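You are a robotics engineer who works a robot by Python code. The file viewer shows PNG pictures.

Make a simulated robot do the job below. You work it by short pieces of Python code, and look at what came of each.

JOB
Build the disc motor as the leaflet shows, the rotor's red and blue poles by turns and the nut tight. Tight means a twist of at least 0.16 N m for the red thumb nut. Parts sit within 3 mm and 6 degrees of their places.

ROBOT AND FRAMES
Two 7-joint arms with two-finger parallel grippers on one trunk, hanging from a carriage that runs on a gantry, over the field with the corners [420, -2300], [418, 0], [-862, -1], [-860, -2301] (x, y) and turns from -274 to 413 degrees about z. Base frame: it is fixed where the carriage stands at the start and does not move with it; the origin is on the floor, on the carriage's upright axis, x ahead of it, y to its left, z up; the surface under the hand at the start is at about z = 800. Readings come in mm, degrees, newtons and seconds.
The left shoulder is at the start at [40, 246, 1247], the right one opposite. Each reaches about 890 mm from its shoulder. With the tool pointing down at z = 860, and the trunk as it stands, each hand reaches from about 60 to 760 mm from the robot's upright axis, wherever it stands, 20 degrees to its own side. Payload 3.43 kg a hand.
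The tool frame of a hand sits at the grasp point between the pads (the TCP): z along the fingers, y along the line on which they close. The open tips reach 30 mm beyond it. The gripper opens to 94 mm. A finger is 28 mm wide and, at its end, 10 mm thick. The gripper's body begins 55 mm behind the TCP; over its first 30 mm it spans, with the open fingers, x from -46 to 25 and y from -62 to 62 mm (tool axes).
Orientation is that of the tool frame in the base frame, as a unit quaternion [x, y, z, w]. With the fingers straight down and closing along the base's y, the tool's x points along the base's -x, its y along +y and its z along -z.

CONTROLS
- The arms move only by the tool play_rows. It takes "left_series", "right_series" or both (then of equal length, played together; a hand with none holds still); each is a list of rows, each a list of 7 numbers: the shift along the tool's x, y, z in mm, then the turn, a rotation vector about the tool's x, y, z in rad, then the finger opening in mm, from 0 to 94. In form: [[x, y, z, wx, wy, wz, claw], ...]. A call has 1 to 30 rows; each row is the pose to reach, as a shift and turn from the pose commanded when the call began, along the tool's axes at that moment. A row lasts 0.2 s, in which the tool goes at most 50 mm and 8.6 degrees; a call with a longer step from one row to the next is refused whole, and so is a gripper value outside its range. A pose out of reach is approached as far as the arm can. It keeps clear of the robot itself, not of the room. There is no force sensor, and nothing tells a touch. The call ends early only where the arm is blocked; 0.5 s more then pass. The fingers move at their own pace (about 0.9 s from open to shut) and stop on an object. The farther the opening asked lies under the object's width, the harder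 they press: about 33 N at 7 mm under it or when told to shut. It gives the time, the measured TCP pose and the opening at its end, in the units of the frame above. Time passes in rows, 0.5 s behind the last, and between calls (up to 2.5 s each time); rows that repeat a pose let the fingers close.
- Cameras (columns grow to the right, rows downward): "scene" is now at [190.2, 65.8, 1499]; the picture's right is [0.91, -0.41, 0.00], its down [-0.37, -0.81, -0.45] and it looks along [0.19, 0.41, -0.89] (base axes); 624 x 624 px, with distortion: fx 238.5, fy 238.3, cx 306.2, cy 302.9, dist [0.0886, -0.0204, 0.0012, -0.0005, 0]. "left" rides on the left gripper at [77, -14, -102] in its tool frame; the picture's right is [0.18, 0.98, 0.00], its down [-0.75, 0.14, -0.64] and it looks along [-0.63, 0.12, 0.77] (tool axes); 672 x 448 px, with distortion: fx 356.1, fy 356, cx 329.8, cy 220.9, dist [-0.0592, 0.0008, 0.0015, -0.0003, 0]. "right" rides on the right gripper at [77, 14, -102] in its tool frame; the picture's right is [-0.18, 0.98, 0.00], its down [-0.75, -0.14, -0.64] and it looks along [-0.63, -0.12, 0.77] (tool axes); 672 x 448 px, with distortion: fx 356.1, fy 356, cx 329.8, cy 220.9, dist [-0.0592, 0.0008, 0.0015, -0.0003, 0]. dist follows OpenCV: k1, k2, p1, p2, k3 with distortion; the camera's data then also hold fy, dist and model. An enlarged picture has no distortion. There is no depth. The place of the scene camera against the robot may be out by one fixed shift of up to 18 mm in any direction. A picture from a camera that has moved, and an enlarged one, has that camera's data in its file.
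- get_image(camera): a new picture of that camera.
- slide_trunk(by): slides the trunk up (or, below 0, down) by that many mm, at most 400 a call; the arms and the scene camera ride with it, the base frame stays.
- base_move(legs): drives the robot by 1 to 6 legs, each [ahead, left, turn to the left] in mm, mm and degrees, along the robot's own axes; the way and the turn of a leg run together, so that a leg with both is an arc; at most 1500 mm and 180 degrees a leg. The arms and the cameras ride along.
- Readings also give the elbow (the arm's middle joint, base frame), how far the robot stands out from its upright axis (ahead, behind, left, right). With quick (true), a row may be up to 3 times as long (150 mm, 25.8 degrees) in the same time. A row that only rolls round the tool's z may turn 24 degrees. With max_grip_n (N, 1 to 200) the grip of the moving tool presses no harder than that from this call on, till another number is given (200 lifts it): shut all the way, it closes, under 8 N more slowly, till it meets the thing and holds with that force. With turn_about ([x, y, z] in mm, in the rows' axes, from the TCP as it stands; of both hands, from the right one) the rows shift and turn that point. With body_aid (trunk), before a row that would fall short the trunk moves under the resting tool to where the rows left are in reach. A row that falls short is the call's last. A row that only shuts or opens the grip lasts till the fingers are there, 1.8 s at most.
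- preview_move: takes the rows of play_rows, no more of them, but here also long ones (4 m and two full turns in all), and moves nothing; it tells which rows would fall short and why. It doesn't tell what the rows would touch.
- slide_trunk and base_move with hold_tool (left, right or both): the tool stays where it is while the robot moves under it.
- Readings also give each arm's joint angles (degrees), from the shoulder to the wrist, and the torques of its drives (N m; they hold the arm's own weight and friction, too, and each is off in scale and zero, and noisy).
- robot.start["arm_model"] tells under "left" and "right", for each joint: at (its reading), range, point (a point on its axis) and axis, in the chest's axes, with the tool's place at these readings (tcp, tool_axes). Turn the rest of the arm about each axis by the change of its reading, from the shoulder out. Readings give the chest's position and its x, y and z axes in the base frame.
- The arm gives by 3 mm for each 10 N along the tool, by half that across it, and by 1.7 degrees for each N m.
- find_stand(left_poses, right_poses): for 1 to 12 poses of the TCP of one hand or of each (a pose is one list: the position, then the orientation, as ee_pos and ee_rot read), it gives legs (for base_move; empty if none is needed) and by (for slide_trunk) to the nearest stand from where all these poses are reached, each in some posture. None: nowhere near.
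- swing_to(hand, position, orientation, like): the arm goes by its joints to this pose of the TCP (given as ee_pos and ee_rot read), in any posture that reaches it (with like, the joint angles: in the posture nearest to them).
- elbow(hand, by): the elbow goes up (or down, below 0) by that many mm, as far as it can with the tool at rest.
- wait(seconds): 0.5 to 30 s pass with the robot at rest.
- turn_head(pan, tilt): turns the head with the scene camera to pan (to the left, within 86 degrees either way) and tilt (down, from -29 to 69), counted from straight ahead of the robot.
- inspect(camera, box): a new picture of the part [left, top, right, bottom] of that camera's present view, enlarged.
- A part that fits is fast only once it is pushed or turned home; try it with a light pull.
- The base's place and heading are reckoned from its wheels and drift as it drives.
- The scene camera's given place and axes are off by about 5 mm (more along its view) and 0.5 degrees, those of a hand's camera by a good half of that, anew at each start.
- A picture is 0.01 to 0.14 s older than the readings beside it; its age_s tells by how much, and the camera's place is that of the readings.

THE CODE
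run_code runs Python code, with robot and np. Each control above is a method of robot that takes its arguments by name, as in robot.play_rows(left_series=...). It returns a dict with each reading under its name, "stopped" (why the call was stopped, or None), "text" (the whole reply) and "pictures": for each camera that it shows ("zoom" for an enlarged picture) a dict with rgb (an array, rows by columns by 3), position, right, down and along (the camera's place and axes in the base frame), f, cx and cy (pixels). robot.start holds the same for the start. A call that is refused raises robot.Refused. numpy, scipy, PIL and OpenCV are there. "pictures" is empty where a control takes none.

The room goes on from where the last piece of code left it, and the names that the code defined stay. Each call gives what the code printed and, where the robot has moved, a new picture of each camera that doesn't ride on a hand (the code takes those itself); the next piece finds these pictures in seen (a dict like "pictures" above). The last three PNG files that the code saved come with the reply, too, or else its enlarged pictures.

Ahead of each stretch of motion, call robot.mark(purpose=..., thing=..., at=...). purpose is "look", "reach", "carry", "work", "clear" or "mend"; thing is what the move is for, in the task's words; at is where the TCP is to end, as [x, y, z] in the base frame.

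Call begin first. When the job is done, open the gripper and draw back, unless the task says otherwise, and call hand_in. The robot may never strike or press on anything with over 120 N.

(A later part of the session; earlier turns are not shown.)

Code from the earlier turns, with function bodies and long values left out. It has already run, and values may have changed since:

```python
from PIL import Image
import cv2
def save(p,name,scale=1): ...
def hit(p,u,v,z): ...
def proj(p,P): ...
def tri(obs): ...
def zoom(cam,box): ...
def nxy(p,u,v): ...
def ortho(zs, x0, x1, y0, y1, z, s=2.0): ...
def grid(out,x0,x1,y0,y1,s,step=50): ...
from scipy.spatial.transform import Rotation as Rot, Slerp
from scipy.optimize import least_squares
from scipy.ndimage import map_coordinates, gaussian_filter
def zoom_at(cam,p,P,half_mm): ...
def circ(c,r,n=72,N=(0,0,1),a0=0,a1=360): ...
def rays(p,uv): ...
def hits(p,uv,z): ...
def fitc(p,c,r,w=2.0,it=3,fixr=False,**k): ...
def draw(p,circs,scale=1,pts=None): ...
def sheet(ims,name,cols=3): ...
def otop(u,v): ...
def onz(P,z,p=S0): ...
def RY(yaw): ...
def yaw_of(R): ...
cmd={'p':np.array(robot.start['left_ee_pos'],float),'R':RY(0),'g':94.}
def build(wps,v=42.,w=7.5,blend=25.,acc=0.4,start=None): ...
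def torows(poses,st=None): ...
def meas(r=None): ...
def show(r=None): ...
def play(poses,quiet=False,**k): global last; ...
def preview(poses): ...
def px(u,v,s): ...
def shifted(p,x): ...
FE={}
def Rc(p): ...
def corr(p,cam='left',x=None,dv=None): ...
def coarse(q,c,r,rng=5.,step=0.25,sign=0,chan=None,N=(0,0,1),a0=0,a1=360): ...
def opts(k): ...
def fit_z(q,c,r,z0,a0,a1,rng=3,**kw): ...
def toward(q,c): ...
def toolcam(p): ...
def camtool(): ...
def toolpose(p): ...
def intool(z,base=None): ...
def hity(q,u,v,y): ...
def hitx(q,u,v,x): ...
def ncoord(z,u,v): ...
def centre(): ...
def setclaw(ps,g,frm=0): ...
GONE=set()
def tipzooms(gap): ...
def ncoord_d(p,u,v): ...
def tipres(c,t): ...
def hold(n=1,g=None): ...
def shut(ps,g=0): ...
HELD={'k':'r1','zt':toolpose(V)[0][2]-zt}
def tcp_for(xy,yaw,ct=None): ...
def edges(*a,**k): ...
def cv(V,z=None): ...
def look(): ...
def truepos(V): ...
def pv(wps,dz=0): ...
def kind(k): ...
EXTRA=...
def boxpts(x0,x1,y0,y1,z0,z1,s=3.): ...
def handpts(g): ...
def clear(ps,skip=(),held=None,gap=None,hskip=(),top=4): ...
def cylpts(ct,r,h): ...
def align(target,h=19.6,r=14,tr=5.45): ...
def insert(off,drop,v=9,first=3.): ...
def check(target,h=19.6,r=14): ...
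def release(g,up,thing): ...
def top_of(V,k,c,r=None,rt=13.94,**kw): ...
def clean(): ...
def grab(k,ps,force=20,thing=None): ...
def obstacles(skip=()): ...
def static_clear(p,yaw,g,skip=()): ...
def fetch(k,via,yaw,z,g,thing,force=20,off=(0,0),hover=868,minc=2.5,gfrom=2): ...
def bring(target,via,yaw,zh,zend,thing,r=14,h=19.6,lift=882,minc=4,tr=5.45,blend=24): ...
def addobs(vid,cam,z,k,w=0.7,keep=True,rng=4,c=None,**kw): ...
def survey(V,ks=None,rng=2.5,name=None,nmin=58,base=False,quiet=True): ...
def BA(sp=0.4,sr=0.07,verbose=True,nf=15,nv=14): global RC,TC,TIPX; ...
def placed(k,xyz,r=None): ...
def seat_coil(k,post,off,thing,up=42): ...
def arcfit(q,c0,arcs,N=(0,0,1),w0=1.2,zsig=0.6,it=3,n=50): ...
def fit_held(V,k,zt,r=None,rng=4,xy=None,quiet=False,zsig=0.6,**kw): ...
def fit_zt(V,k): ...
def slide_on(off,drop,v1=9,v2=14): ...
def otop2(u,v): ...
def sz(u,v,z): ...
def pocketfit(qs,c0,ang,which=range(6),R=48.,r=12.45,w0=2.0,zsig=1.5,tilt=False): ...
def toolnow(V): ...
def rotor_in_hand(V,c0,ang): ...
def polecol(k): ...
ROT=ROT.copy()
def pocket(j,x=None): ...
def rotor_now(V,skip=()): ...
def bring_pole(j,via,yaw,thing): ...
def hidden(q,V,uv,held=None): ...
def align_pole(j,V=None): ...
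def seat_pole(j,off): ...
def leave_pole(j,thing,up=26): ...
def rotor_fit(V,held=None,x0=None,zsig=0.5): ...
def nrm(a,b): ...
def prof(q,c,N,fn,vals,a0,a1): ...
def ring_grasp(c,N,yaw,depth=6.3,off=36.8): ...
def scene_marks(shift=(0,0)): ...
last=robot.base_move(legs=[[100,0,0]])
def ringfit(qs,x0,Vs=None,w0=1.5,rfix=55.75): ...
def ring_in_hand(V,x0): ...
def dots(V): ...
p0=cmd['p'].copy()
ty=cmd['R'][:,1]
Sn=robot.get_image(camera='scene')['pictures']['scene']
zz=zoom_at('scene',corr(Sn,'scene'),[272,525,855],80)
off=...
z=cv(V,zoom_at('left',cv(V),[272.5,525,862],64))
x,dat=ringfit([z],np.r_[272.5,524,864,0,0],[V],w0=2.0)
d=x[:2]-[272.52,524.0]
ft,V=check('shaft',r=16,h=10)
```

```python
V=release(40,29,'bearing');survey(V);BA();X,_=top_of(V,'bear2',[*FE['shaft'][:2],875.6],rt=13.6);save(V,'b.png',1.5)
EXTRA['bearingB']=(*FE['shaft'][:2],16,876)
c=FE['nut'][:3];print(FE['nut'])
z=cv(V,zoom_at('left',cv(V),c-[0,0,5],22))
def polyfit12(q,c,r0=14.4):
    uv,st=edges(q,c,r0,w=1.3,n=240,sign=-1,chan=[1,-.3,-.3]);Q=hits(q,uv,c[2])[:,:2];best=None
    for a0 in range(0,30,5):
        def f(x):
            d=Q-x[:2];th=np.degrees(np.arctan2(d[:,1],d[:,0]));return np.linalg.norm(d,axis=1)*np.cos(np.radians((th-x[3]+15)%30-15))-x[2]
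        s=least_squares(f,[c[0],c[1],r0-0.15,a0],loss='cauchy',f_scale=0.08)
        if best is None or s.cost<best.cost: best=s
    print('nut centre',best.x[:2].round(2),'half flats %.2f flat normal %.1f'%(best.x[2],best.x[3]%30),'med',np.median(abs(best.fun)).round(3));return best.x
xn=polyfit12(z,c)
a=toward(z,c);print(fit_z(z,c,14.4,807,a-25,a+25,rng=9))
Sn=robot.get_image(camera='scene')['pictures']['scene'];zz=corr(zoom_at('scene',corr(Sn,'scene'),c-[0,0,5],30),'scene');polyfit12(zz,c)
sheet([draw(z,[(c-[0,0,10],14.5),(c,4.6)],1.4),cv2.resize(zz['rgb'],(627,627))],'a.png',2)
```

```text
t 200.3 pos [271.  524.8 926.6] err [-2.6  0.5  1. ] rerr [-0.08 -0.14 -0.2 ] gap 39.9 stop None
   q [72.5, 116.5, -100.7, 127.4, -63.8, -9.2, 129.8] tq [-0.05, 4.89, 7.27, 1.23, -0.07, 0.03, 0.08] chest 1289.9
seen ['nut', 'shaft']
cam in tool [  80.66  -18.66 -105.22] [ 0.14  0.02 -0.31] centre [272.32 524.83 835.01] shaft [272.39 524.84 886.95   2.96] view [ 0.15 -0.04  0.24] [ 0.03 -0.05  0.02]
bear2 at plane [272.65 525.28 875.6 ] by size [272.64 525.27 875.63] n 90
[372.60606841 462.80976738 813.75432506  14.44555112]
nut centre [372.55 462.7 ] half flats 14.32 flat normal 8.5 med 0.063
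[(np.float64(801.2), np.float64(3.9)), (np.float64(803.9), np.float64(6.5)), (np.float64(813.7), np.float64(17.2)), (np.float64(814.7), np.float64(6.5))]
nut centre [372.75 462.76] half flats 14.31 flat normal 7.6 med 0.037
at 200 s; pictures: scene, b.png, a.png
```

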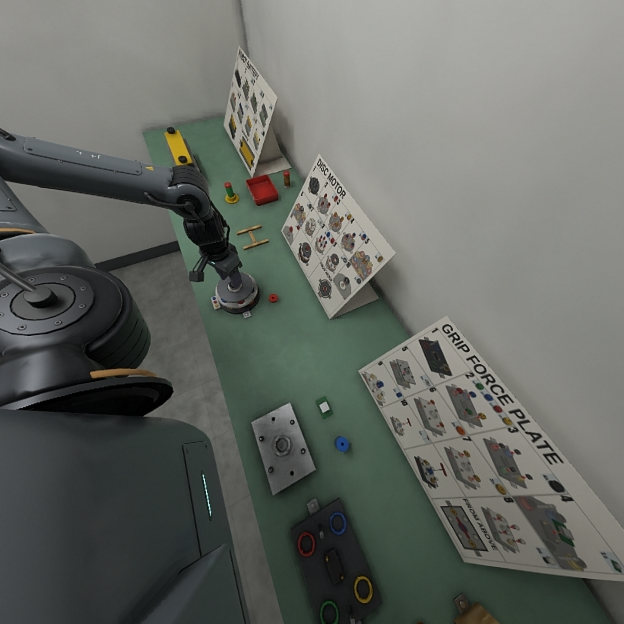

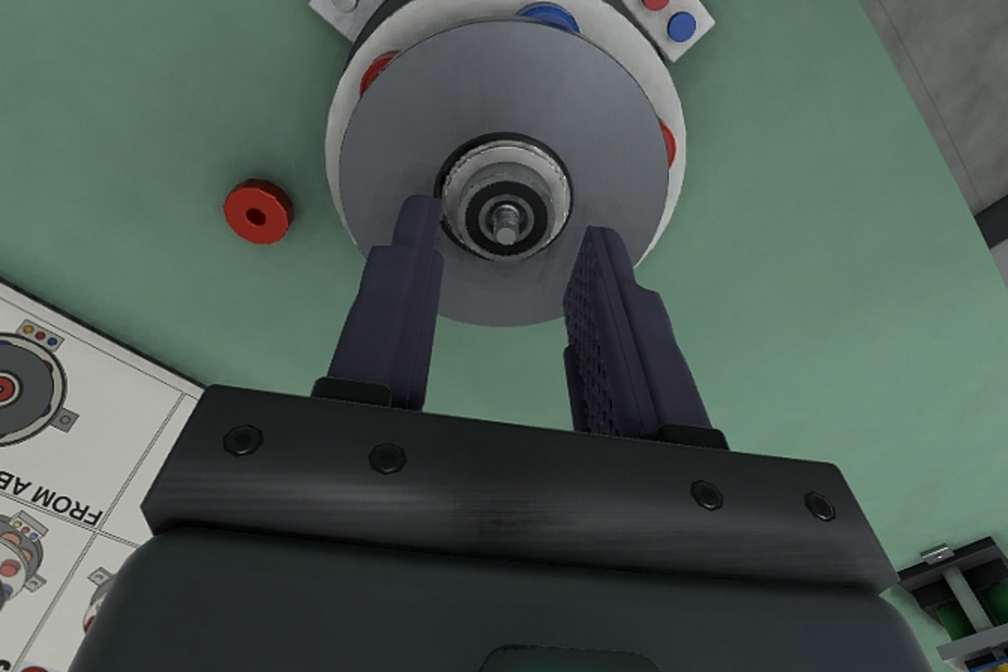

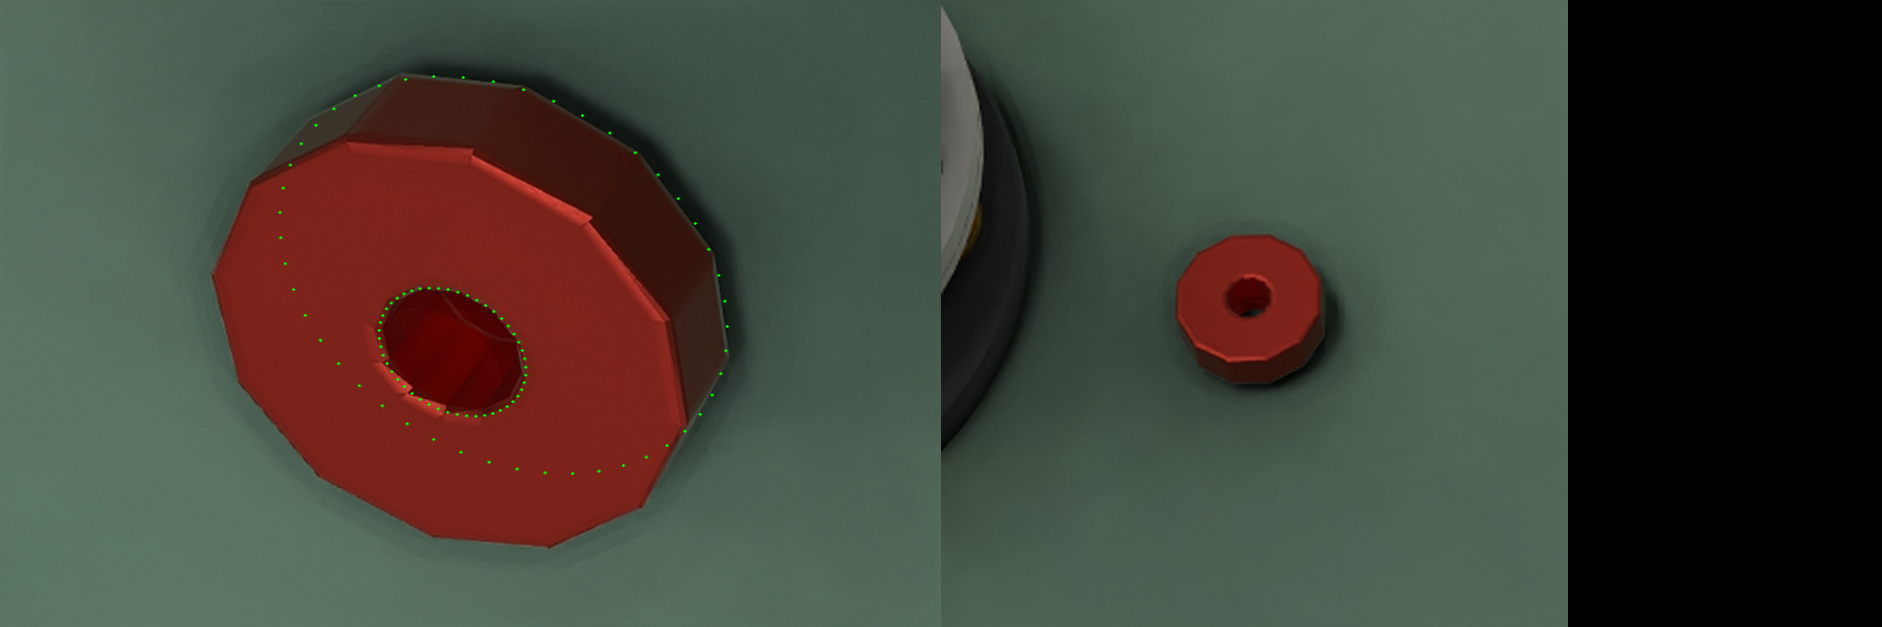

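```python
cmd['p']=cmd['p']+[-1.3,0.4,0]   # bookkeeping only: the readings have run this far from my tally since the drive
x,y=FE['nut'][:2];p0=cmd['p']
ps=setclaw(build([((345,480,922),36,41),((x,y,885),38,41),((x,y,858),38,41,25)],blend=22),cmd['g'])
print(len(ps),preview(ps));assert clear(ps)>5
robot.mark(purpose='reach',thing='red thumb nut',at=[x,y,833.3]);play(ps)
V=look();survey(V);P,R=toolnow(V)
z=cv(V,zoom_at('left',cv(V),FE['nut'][:3]-[0,0,4],24));xn=polyfit12(z,FE['nut'][:3]);print('tool',P.round(2),'yaw',yaw_of(R),'nut-tool',(xn[:2]-P[:2]).round(2),'true-cmd',(P-cmd['p']).round(2));save(V,'a.png',1.5)
```

```text
7 every row is in reach
clear [('stud', 7.5), ('ring', 12.0), ('nut', 15.1), ('rotor', 17.2)]
t 202.1 pos [372.5 462.3 858.7] err [-0.1 -0.5  0.7] rerr [-0.29  0.14 -0.3 ] gap 39.9 stop None
   q [67.6, 90.8, -101.8, 118.3, -59.0, -15.0, 151.0] tq [6.87, 6.56, 6.91, 2.62, 0.08, -0.16, 0.07] chest 1289.9
seen ['nut']
nut centre [372.11 462.23] half flats 14.32 flat normal 7.6 med 0.04
tool [371.94 462.25 858.87] yaw 37.75971168696076 nut-tool [ 0.17 -0.02] true-cmd [-0.67 -0.56  0.87]
at 202 s; pictures: scene, a.png
```

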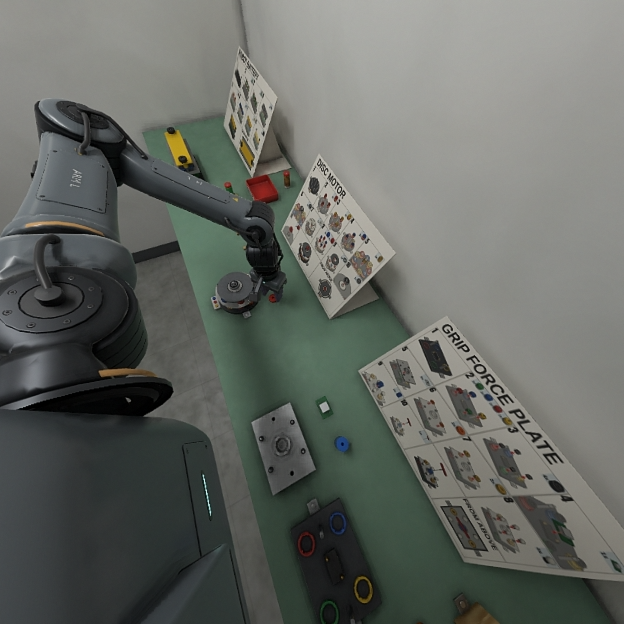

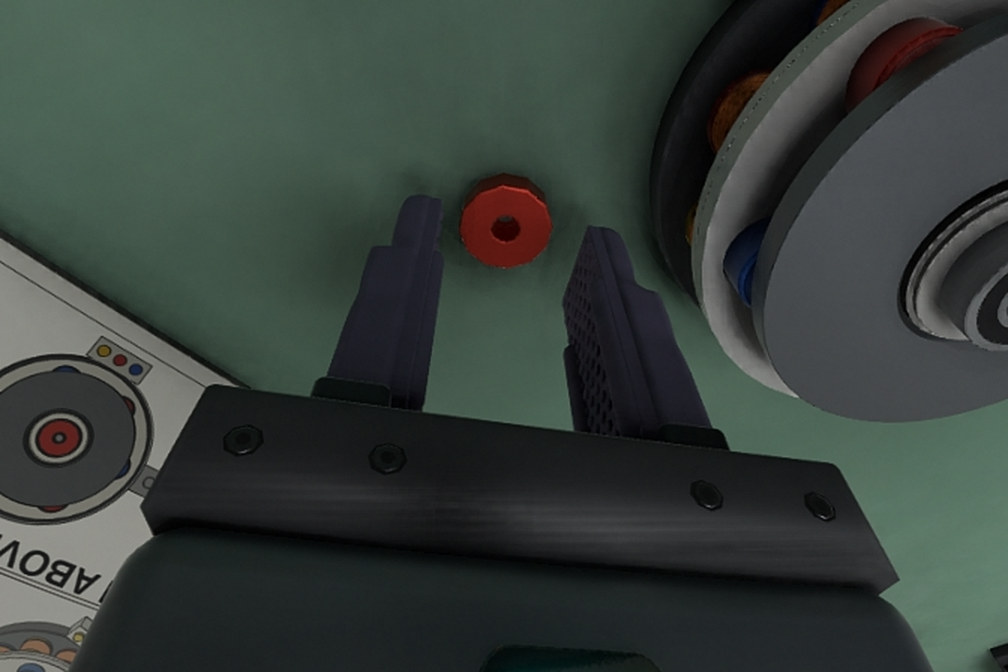

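```python
ps=setclaw(build([((cmd['p'][0]+0.1,cmd['p'][1],832.5),38,41,18)]),cmd['g'])
play(shut(ps),max_grip_n=12)
GONE.add('nut')
def nutfit(V,c0,zsig=0.5,flats=14.32,mask=True,save_as='h.png'):
    """top outline (dodecagon) and near lower edge of the nut's body: centre of the top, flat normal"""
    P,R=toolnow(V);q=cv(V,zoom_at('left',cv(V),np.array(c0)-[0,0,4],24));x=np.r_[c0,0.];o=dict(sign=-1,chan=[1,-.3,-.3])
    for it in range(3):
        uv,st=edges(q,x[:3],14.45,w=[1.6,0.9,0.7][it],n=240,**o)
        if mask:
            g=V['gap'];Q=(hits(q,uv,x[2])-P)@R;uv=uv[abs(Q[:,1]+1.0)<g/2-2.6] if g<33 else uv[~hidden(q,V,uv)]
        d=rays(q,uv)
        def f(x):
            Q=q['position'][:2]+d[:,:2]*((x[2]-q['position'][2])/d[:,2])[:,None]-x[:2];th=np.degrees(np.arctan2(Q[:,1],Q[:,0]))
            return np.r_[np.linalg.norm(Q,axis=1)*np.cos(np.radians((th-x[3]+15)%30-15))-flats,(x[2]-c0[2])/zsig*0.25]
        s=min((least_squares(f,np.r_[x[:3],a],loss='cauchy',f_scale=0.1) for a in(0,10,20)),key=lambda s:s.cost);x=s.x
    ct=R.T@(x[:3]-P);print('nut top',x[:3].round(2),'flat %.1f (hand %.1f)'%(x[3]%30,yaw_of(R)%30),'in tool',ct.round(2),'n',len(uv),'med %.3f'%np.median(abs(s.fun)))
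    if save_as: Image.fromarray(draw(q,[],1.5,uv)).save(save_as)
    return x,ct
V=look();xn,ct=nutfit(V,FE['nut'][:3]);HELD.clear();HELD.update(k='nut',ct=ct.copy(),zt=ct[2]);NB=13.85
p0=cmd['p'];YAW0=58;t=tcp_for(FE['shaft'],YAW0);zh=FE['shaft'][2]+5+NB+ct[2]
ps=build([((p0[0],p0[1],905),40,0),((*t,zh+14),YAW0,0),((*t,zh),YAW0,0,20)],blend=22)
msg=preview(ps);print(msg);assert 'every row' in msg;assert clear(ps,held=cylpts(ct,15,NB),gap=28)>3.5
robot.mark(purpose='carry',thing='red thumb nut',at=[*t,zh-6]);play(ps)
V=look();survey(V);BA();P,R=toolnow(V);save(V,'a.png',1.5)
xn,ct2=nutfit(V,P+R@ct);print('offset',(xn[:3]+R[:,2]*NB-FE['shaft'][:3]).round(2),'true-cmd',(P-cmd['p']).round(2));dots(V)
z=cv(V,zoom_at('left',cv(V),[272.5,525,862],64));x,dat=ringfit([z],np.r_[272.5,524,864,0,0],[V],w0=2.0)
```

```text
t 204.9 pos [373.9 463.3 833.2] err [1.2 0.5 0.7] rerr [-0.25  0.03 -0.3 ] gap 29.7 stop None
   q [64.8, 88.3, -103.5, 115.2, -54.3, -15.9, 149.5] tq [7.28, 7.01, 6.86, 1.62, 0.03, -0.04, 0.0] chest 1289.9
nut top [372.98 462.94 813.84] flat 8.1 (hand 7.7) in tool [ 0.18 -0.09 19.09] n 148 med 0.059
every row is in reach
clear [('held:stud', 6.3), ('table', 9.7), ('stud', 13.0), ('held:bearingB', 15.9)]
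t 206.8 pos [272.6 525.9 925.1] err [0.2 0.9 0.2] rerr [-0.26 -0.01 -0.1 ] gap 29.7 stop None
   q [74.0, 116.3, -101.8, 127.0, -64.6, -9.4, 155.7] tq [0.01, 5.58, 7.5, 1.23, 0.06, -0.14, 0.02] chest 1289.6
seen []
cam in tool [  80.7   -18.64 -105.2 ] [ 0.14  0.02 -0.31] centre [272.32 524.83 835.  ] shaft [272.39 524.84 886.94   2.96] view [0.81 0.35 0.03] [ 0.03 -0.02 -0.  ]
nut top [272.11 525.33 905.51] flat 28.5 (hand 27.9) in tool [ 0.09 -0.02 19.31] n 148 med 0.053
offset [-0.28  0.4   4.72] true-cmd [-0.28  0.49 -0.07]
yd [-0.45  0.32  0.  ] 4.75 90
rd [-0.38  0.19  0.  ] 4.6 90
ring [271.97 523.94 863.88] tilt [-0.43  0.1 ] n 105/123 med 0.07
at 207 s; pictures: scene, a.png, h.png
```

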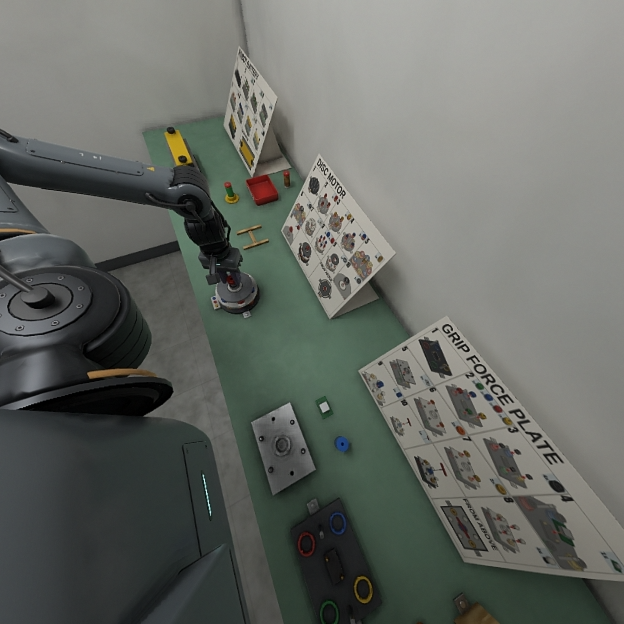

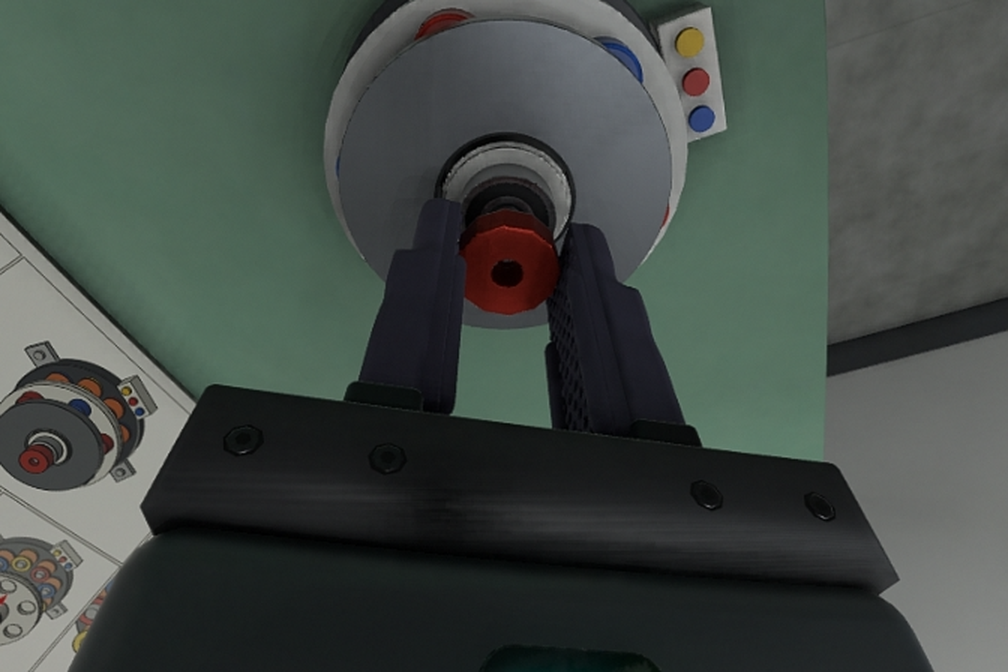

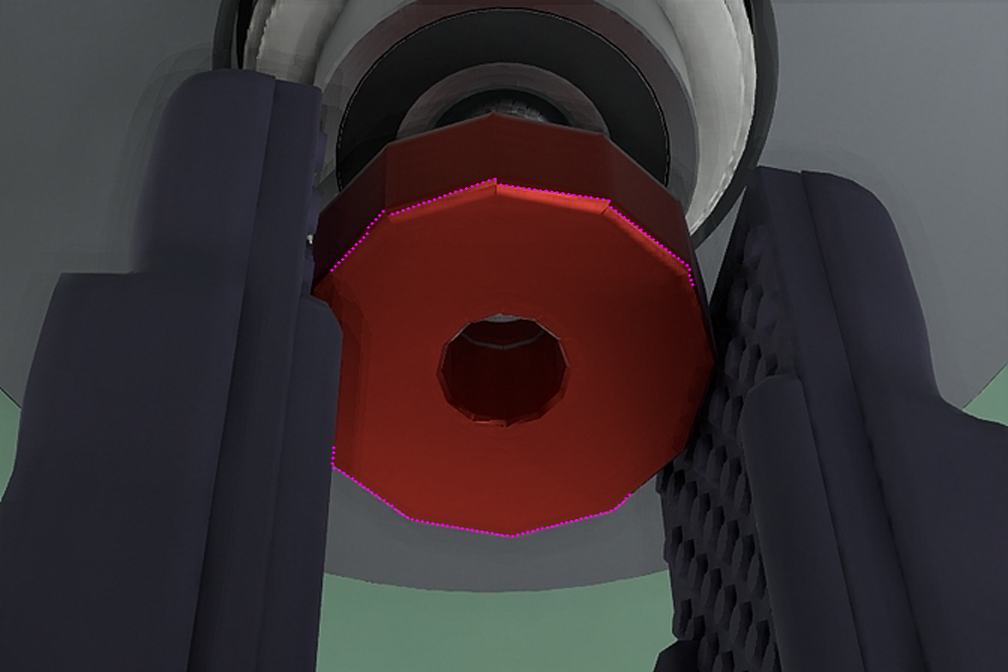

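```python
insert(np.array([0.17,0.25]),9.0,v=4,first=2)
def nutstate(tag=''):
    V=look();P,R=toolnow(V)
    # register this view on the ring, which lies still
    z=cv(V,zoom_at('left',cv(V),[272.5,525,862],64));x,dat=ringfit([z],np.r_[272.45,523.9,863.9,0,0],[V],w0=2.0)
    xn,ct=nutfit(V,P+R@HELD['ct']);d=x[:3]-[272.45,523.9,863.9]
    print(tag,'nut top over ring %.2f'%(xn[2]-x[2]),'nut z %.2f'%xn[2],'xy off',(xn[:2]-d[:2]-FE['shaft'][:2]).round(2),'true-cmd',(P-cmd['p']).round(2))
    save(V,'a.png',1.5);return V,xn,ct
V,xn,ct2=nutstate()
```

```text
t 207.7 pos [272.3 525.3 916.8] err [0.1 0.5 0.9] rerr [-0.26 -0.01 -0.1 ] gap 29.7 stop None
   q [73.6, 115.6, -103.2, 126.3, -62.9, -10.1, 155.2] tq [0.12, 4.85, 6.94, 0.97, 0.02, -0.13, 0.0] chest 1289.6
ring [272.44 523.72 864.  ] tilt [-0.33  0.07] n 98/113 med 0.07
nut top [272.22 525.28 897.49] flat 28.5 (hand 27.9) in tool [ 0.15 -0.03 19.21] n 147 med 0.049
 nut top over ring 33.49 nut z 897.49 xy off [-0.17  0.61] true-cmd [0.04 0.69 0.82]
at 208 s; pictures: scene, h.png, a.png
```

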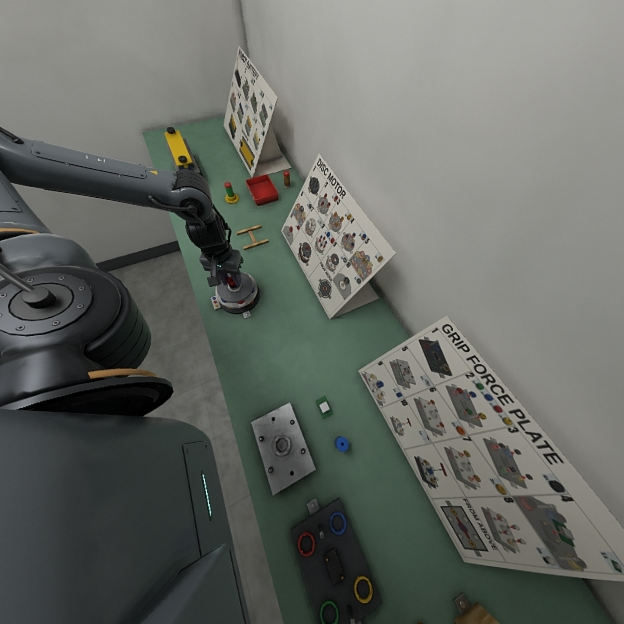

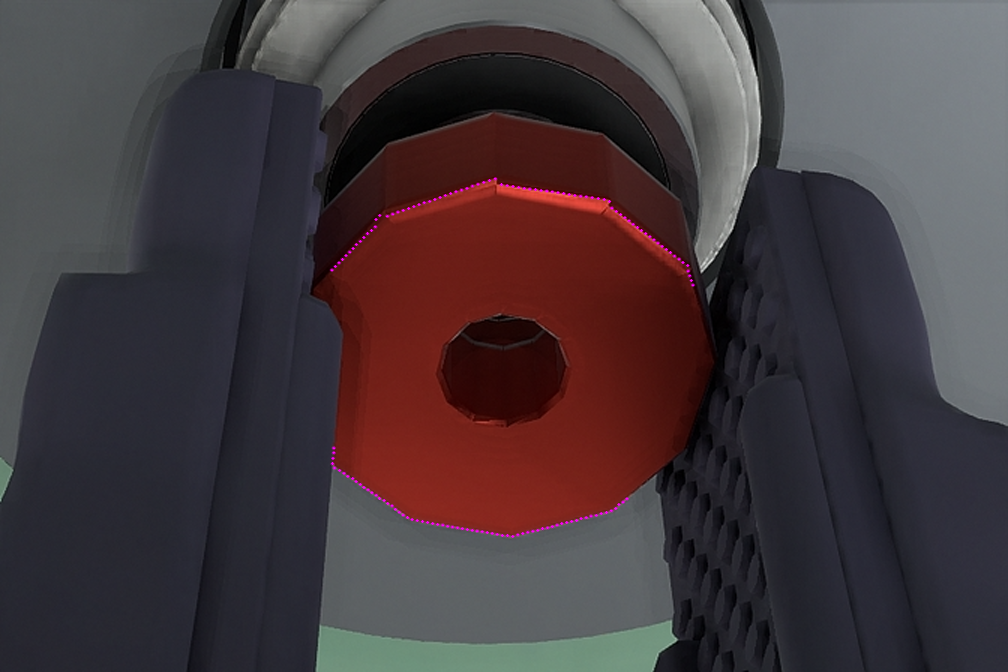

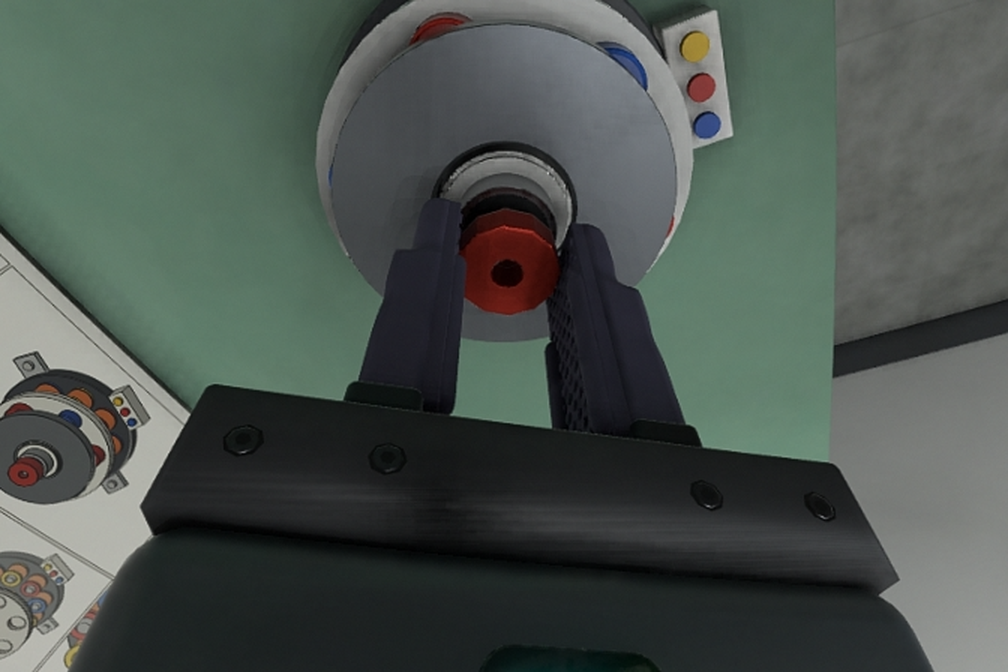

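```python
p1=cmd['p']+[0.1,-0.3,-3.2]
play([(0.5*(cmd['p']+p1),cmd['R'],0),(p1,cmd['R'],0)])
V,xn,ct2=nutstate()
```

```text
t 208.5 pos [271.4 525.7 915.8] err [-0.9  1.2  3.1] rerr [-0.26 -0.01 -0.1 ] gap 29.7 stop None
   q [73.4, 115.4, -103.5, 126.2, -62.4, -10.3, 155.2] tq [-0.02, 5.21, 5.98, 1.37, 0.09, -0.12, -0.04] chest 1289.7
ring [272.06 523.16 864.68] tilt [-0.46  0.01] n 104/115 med 0.09
nut top [271.79 524.37 895.73] flat 28.4 (hand 27.9) in tool [ 0.18 -0.03 19.67] n 147 med 0.056
 nut top over ring 31.05 nut z 895.73 xy off [-0.21  0.27] true-cmd [-0.51  0.16  2.72]
at 209 s; pictures: scene, h.png, a.png
```

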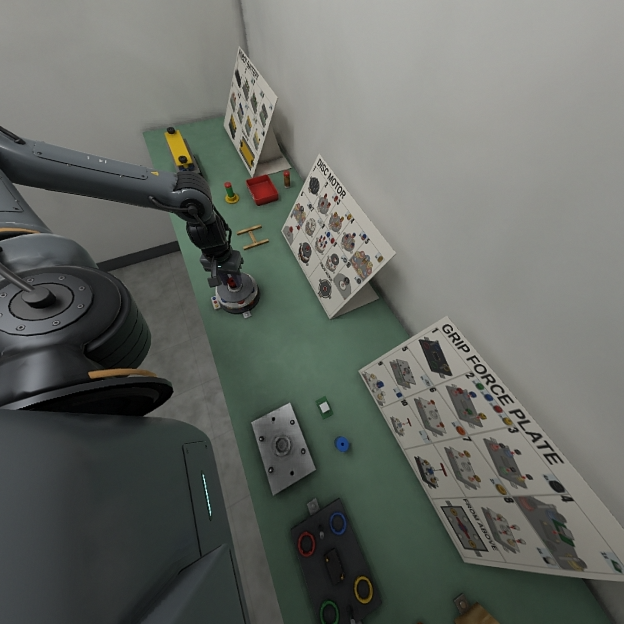

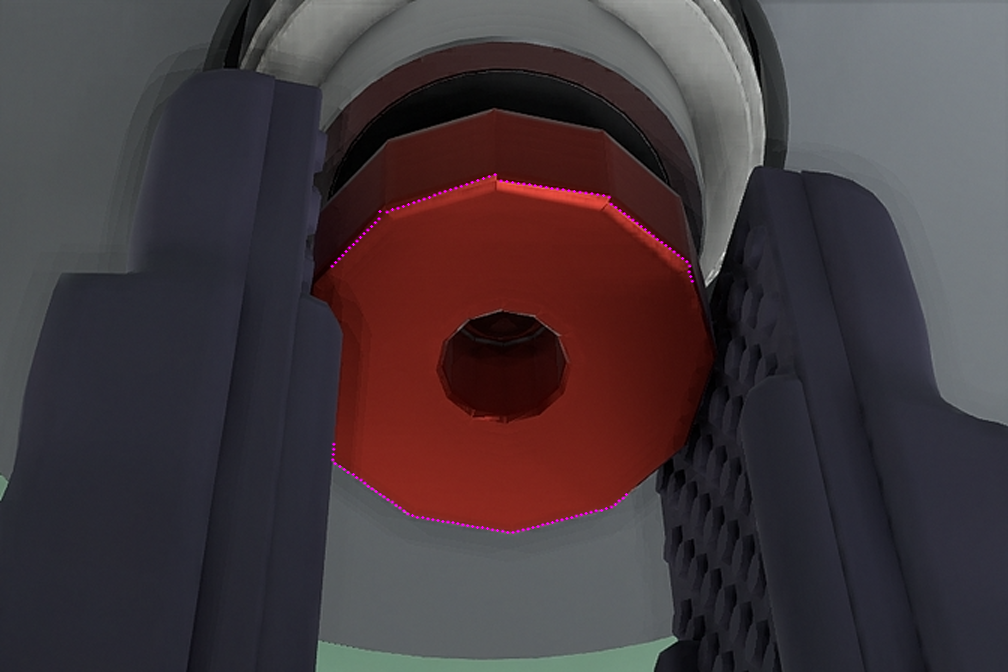

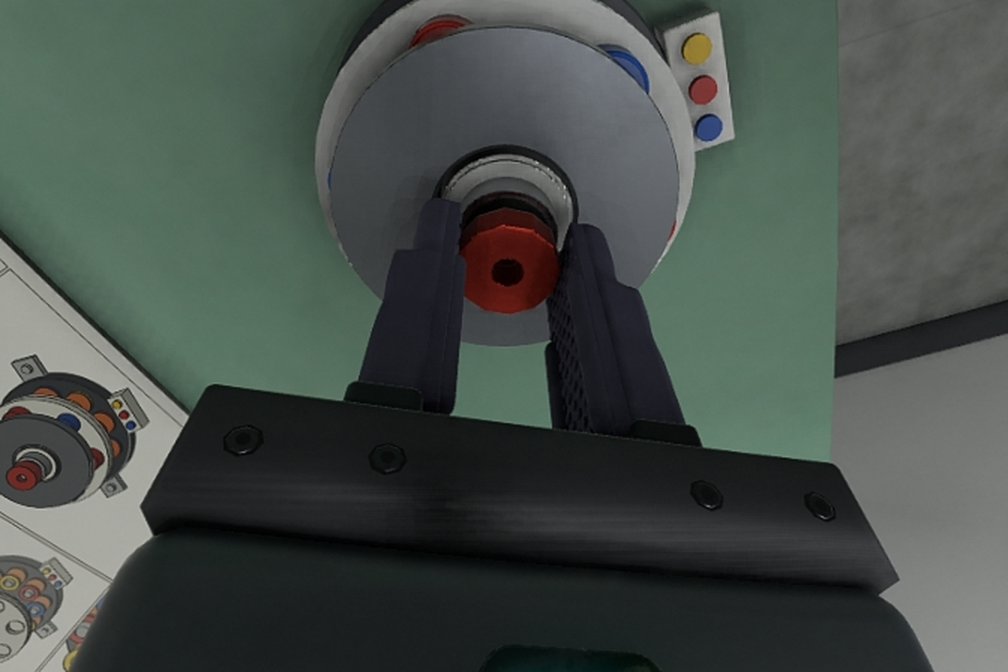

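```python
def roll(deg,dz=0.,g=None,step=20.,shift=(0,0)):
    """turn about the tool's own z (positive = clockwise seen from above), eased at both ends"""
    n=max(2,int(np.ceil(abs(deg)/step))+1);w=np.ones(n);w[0]=w[-1]=0.5;f=np.cumsum(w)/w.sum()
    return [(cmd['p']+np.array([shift[0],shift[1],-dz])*k,cmd['R']@Rot.from_euler('z',deg*k,degrees=True).as_matrix(),cmd['g'] if g is None else g) for k in f]
def torows(poses,st=None):
    st=st or cmd;rows=[];prev=np.zeros(3)
    for p,R,g in poses:
        rv=Rot.from_matrix(st['R'].T@R).as_rotvec();a=np.linalg.norm(rv)
        if a>1e-9:
            c=[rv*(1+2*np.pi*k/a) for k in(-1,0,1)];rv=min(c,key=lambda v:np.linalg.norm(v-prev))
        prev=rv;rows.append([*map(float,st['R'].T@(p-st['p'])),*map(float,rv),float(np.clip(g,0,94))])
    return rows
ps=roll(300,dz=0.8);print(preview(ps));print(np.round(torows(ps)[-1],2))
robot.mark(purpose='work',thing='red thumb nut',at=[float(a) for a in ps[-1][0]])
try: play(ps)
except robot.Refused as e:
    print('refused',e);play(roll(300))
print([l for l in last['text'].split('\n') if 'allow' in l])
V,xn,ct2=nutstate()
```

```text
every row is in reach
[-0.    0.    0.8   0.   -0.    5.24  0.  ]
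t 212.1 pos [272.4 525.2 913.4] err [0.1 0.7 1.5] rerr [-0.22 -0.14 -0.26] gap 29.7 stop None
   q [51.4, 114.5, -90.0, 127.0, -51.9, -7.5, -142.4] tq [1.59, 9.58, 6.92, 1.06, 0.5, 0.07, 0.08] chest 1287.5
["left joints allow a turn about the tool's z of: [30.0, -320.0]"]
ring [272.78 524.31 864.44] tilt [-0.61 -0.29] n 86/94 med 0.13
nut top [272.66 524.82 894.89] flat 27.8 (hand 27.8) in tool [ 0.53 -0.23 18.7 ] n 149 med 0.039
 nut top over ring 30.45 nut z 894.89 xy off [-0.06 -0.43] true-cmd [-0.17  0.78  1.7 ]
at 212 s; pictures: scene, h.png, a.png
```

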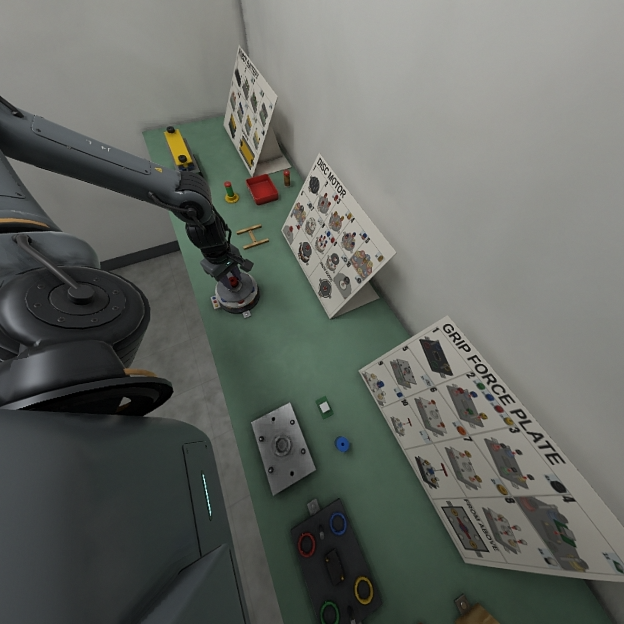

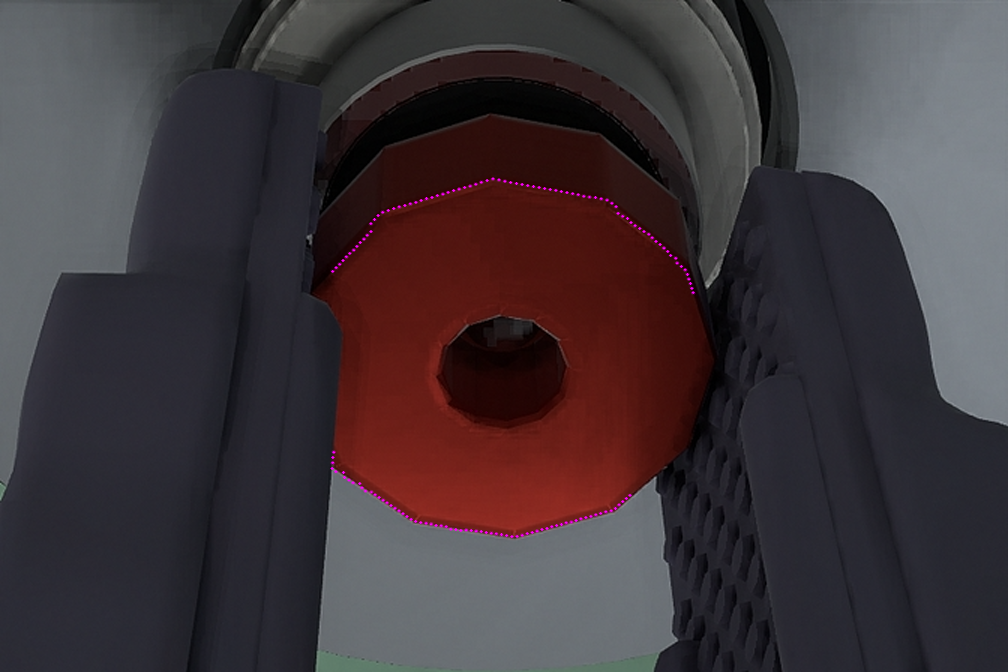

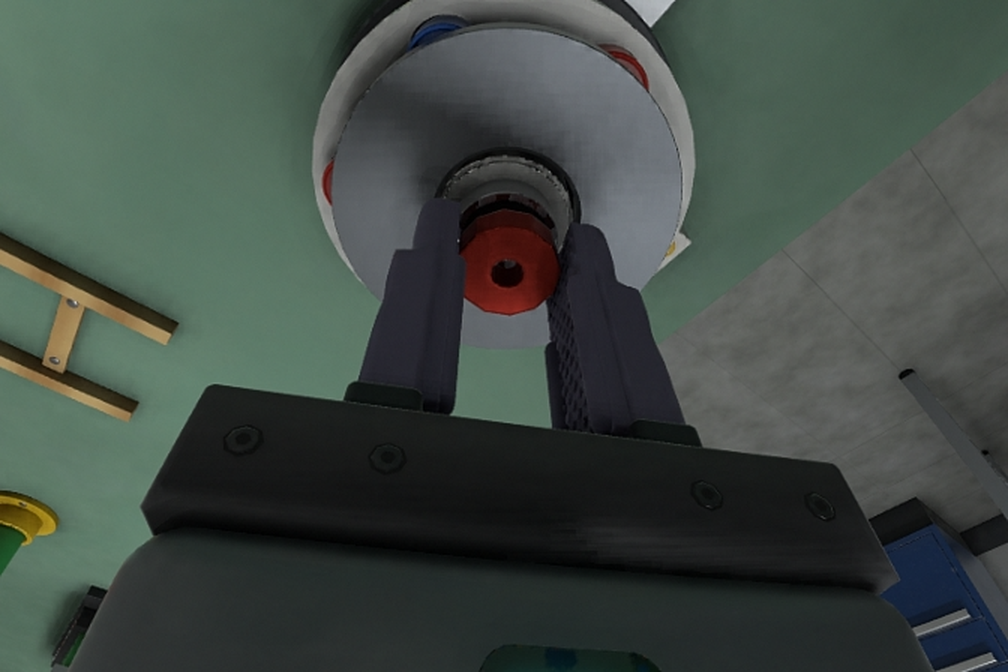

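```python
def scene_nut(zguess,name='c.png'):
    Sn=robot.get_image(camera='scene')['pictures']['scene'];q=corr(zoom_at('scene',corr(Sn,'scene'),[272.4,524.8,880],45),'scene')
    S=FE['shaft'][:2];a=toward(q,S);o=dict(sign=-1,chan=[1,-.5,-.5])
    # near lower edge of the nut's body, and the ring's near rim as the reference
    img=gaussian_filter(q['rgb'].astype(float)@np.array([1,-.5,-.5]),0.8);zs=np.arange(zguess-16,zguess-4,0.05);pr=[]
    for zz in zs:
        uv=proj(q,circ([*S,zz],14.5,60,(0,0,1),a-45,a+45)[0]);pr.append(map_coordinates(img,[uv[:,1],uv[:,0]],order=1))
    pr=np.array(pr);g=gaussian_filter(np.gradient(pr,axis=0),(4,0));zb=zs[np.argmax(g,axis=0)];good=g.max(0)>0.4*np.percentile(g.max(0),80)
    rg=fitc(q,[272.45,523.9,863.9],23.95,w=1.5,a0=a-60,a1=a+60,fixr=True)
    dr=(rg['c'][:2]-[272.45,523.9])@np.array([np.cos(np.radians(a)),np.sin(np.radians(a))])
    k=(q['position'][2]-880)/np.linalg.norm(q['position'][:2]-S)
    zb=np.median(zb[good]);print('nut lower edge z %.2f (n %d), ring ref %.2f -> %.2f'%(zb,good.sum(),dr,zb+dr*k))
    Image.fromarray(draw(q,[([*S,zb],14.5)],1.4)).save(name);return zb+dr*k
robot.mark(purpose='work',thing='red thumb nut',at=[float(a) for a in cmd['p']])
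play(hold(1,38)+roll(-300,g=38,step=22,shift=(0.2,-0.3)))
zb=scene_nut(894.3)
V,xn,ct2=nutstate()
```

```text
t 216.2 pos [272.8 525.  912.9] err [0.3 0.8 1. ] rerr [-0.25 -0.27 -0.2 ] gap 38.5 stop None
   q [72.8, 115.4, -103.3, 126.2, -61.7, -10.3, 155.1] tq [0.41, 5.35, 7.27, 0.95, -0.09, -0.04, 0.07] chest 1287.6
nut lower edge z 885.05 (n 54), ring ref -0.62 -> 884.17
ring [272.44 524.01 863.72] tilt [-0.29  0.15] n 106/118 med 0.07
nut top [272.26 525.29 893.54] flat 28.2 (hand 27.8) in tool [-0.17  0.21 18.87] n 240 med 0.053
 nut top over ring 29.82 nut z 893.54 xy off [-0.12  0.34] true-cmd [-0.26  0.9   0.53]
at 216 s; pictures: scene, c.png, h.png, a.png
```

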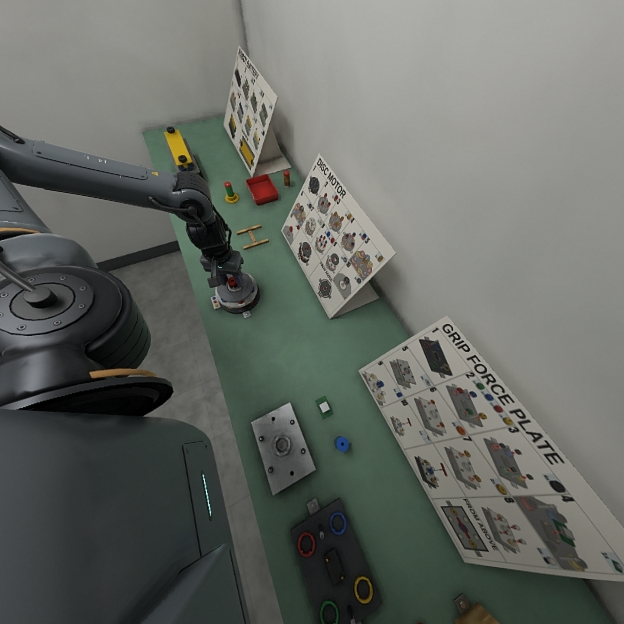

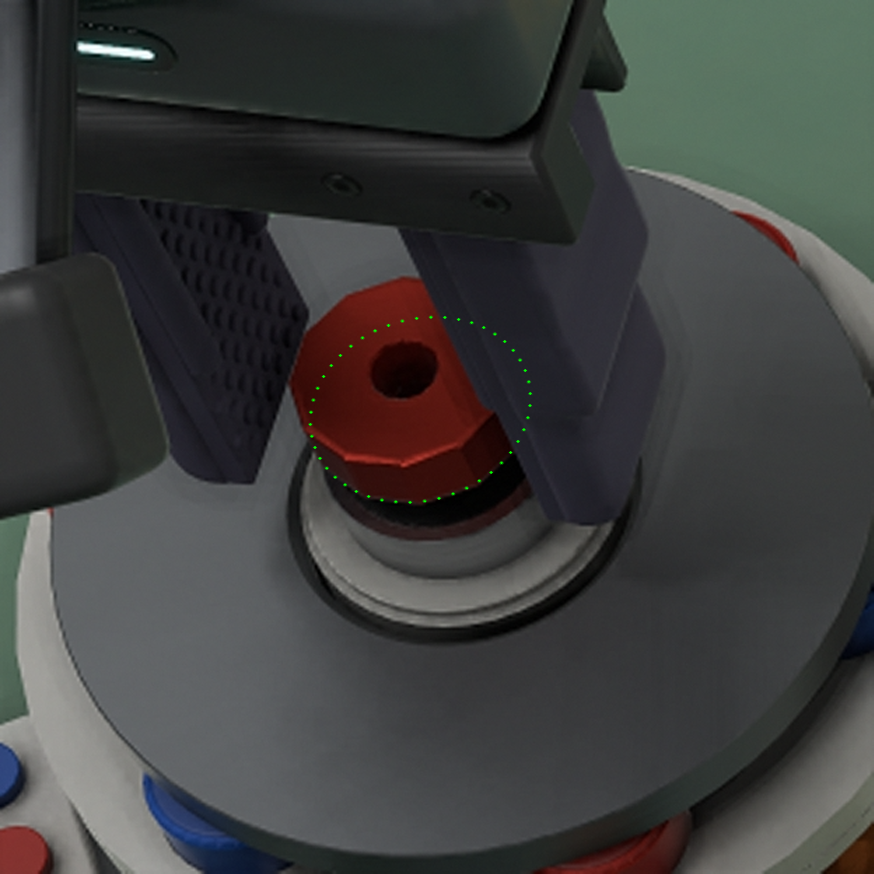

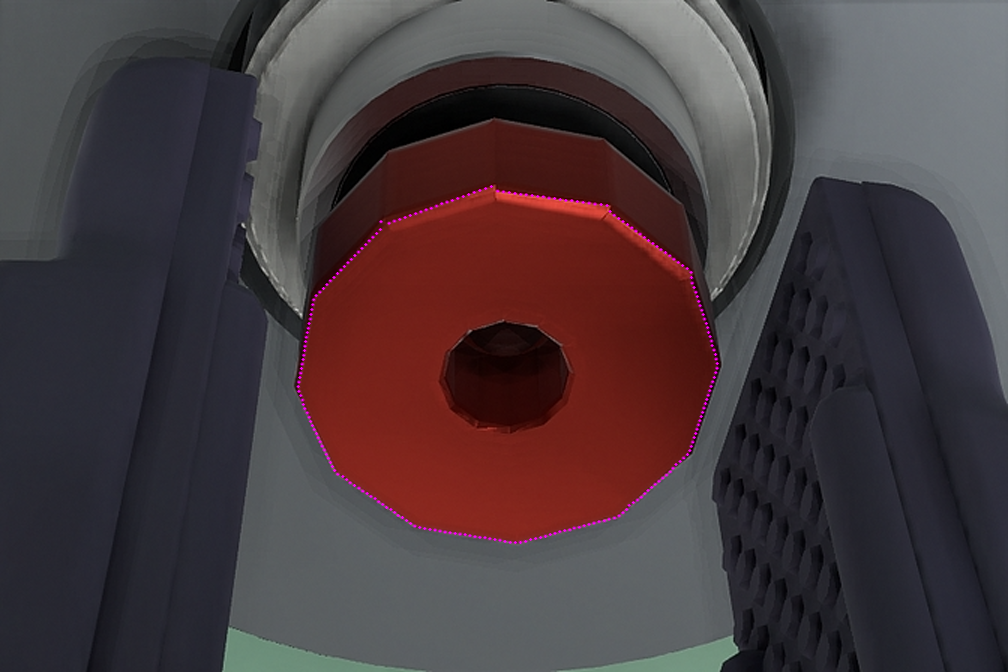

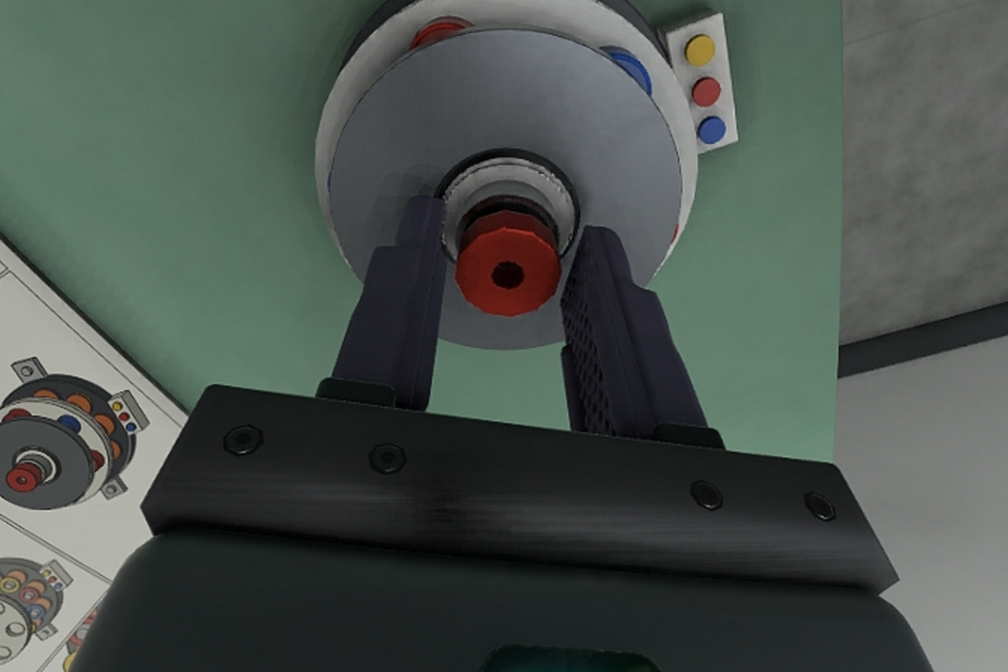

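```python
def stroke(deg=300,dz=1.2,force=12,step=20):
    robot.mark(purpose='work',thing='red thumb nut',at=[float(a) for a in cmd['p']-[0,0,dz]])
    play(hold(1,0)+roll(deg,dz=dz,g=0,step=step),max_grip_n=force)
def windback(deg=300):
    play(hold(1,38)+roll(-deg,g=38,step=22))
stroke();V,xn,ct2=nutstate('end of stroke')
assert abs((xn[3]-yaw_of(toolnow(V)[1])+15)%30-15)<4
windback();zb=scene_nut(893);V,xn,ct2=nutstate()
```

```text
t 220.9 pos [272.4 524.7 910.9] err [-0.1  0.5  0.2] rerr [ 0.08  0.35 -0.42] gap 27.4 stop None
   q [51.5, 113.9, -90.1, 126.6, -52.3, -7.8, -142.4] tq [2.35, 10.21, 7.14, 1.31, 0.99, -0.09, -0.02] chest 1287.2
ring [273.29 523.43 863.81] tilt [-0.96 -0.86] n 90/98 med 0.10
nut top [273.09 524.03 893.27] flat 5.7 (hand 27.6) in tool [ 1.4  -0.22 18.05] n 126 med 0.041
end of stroke nut top over ring 29.45 nut z 893.27 xy off [-0.14 -0.34] true-cmd [-0.23  0.98  0.63]
Traceback (most recent call last):
  File "code85", line 8, in <module>
    assert abs((xn[3]-yaw_of(toolnow(V)[1])+15)%30-15)<4
           ^^^^^^^^^^^^^^^^^^^^^^^^^^^^^^^^^^^^^^^^^^^^^
AssertionError
at 221 s; pictures: scene, h.png, a.png
```

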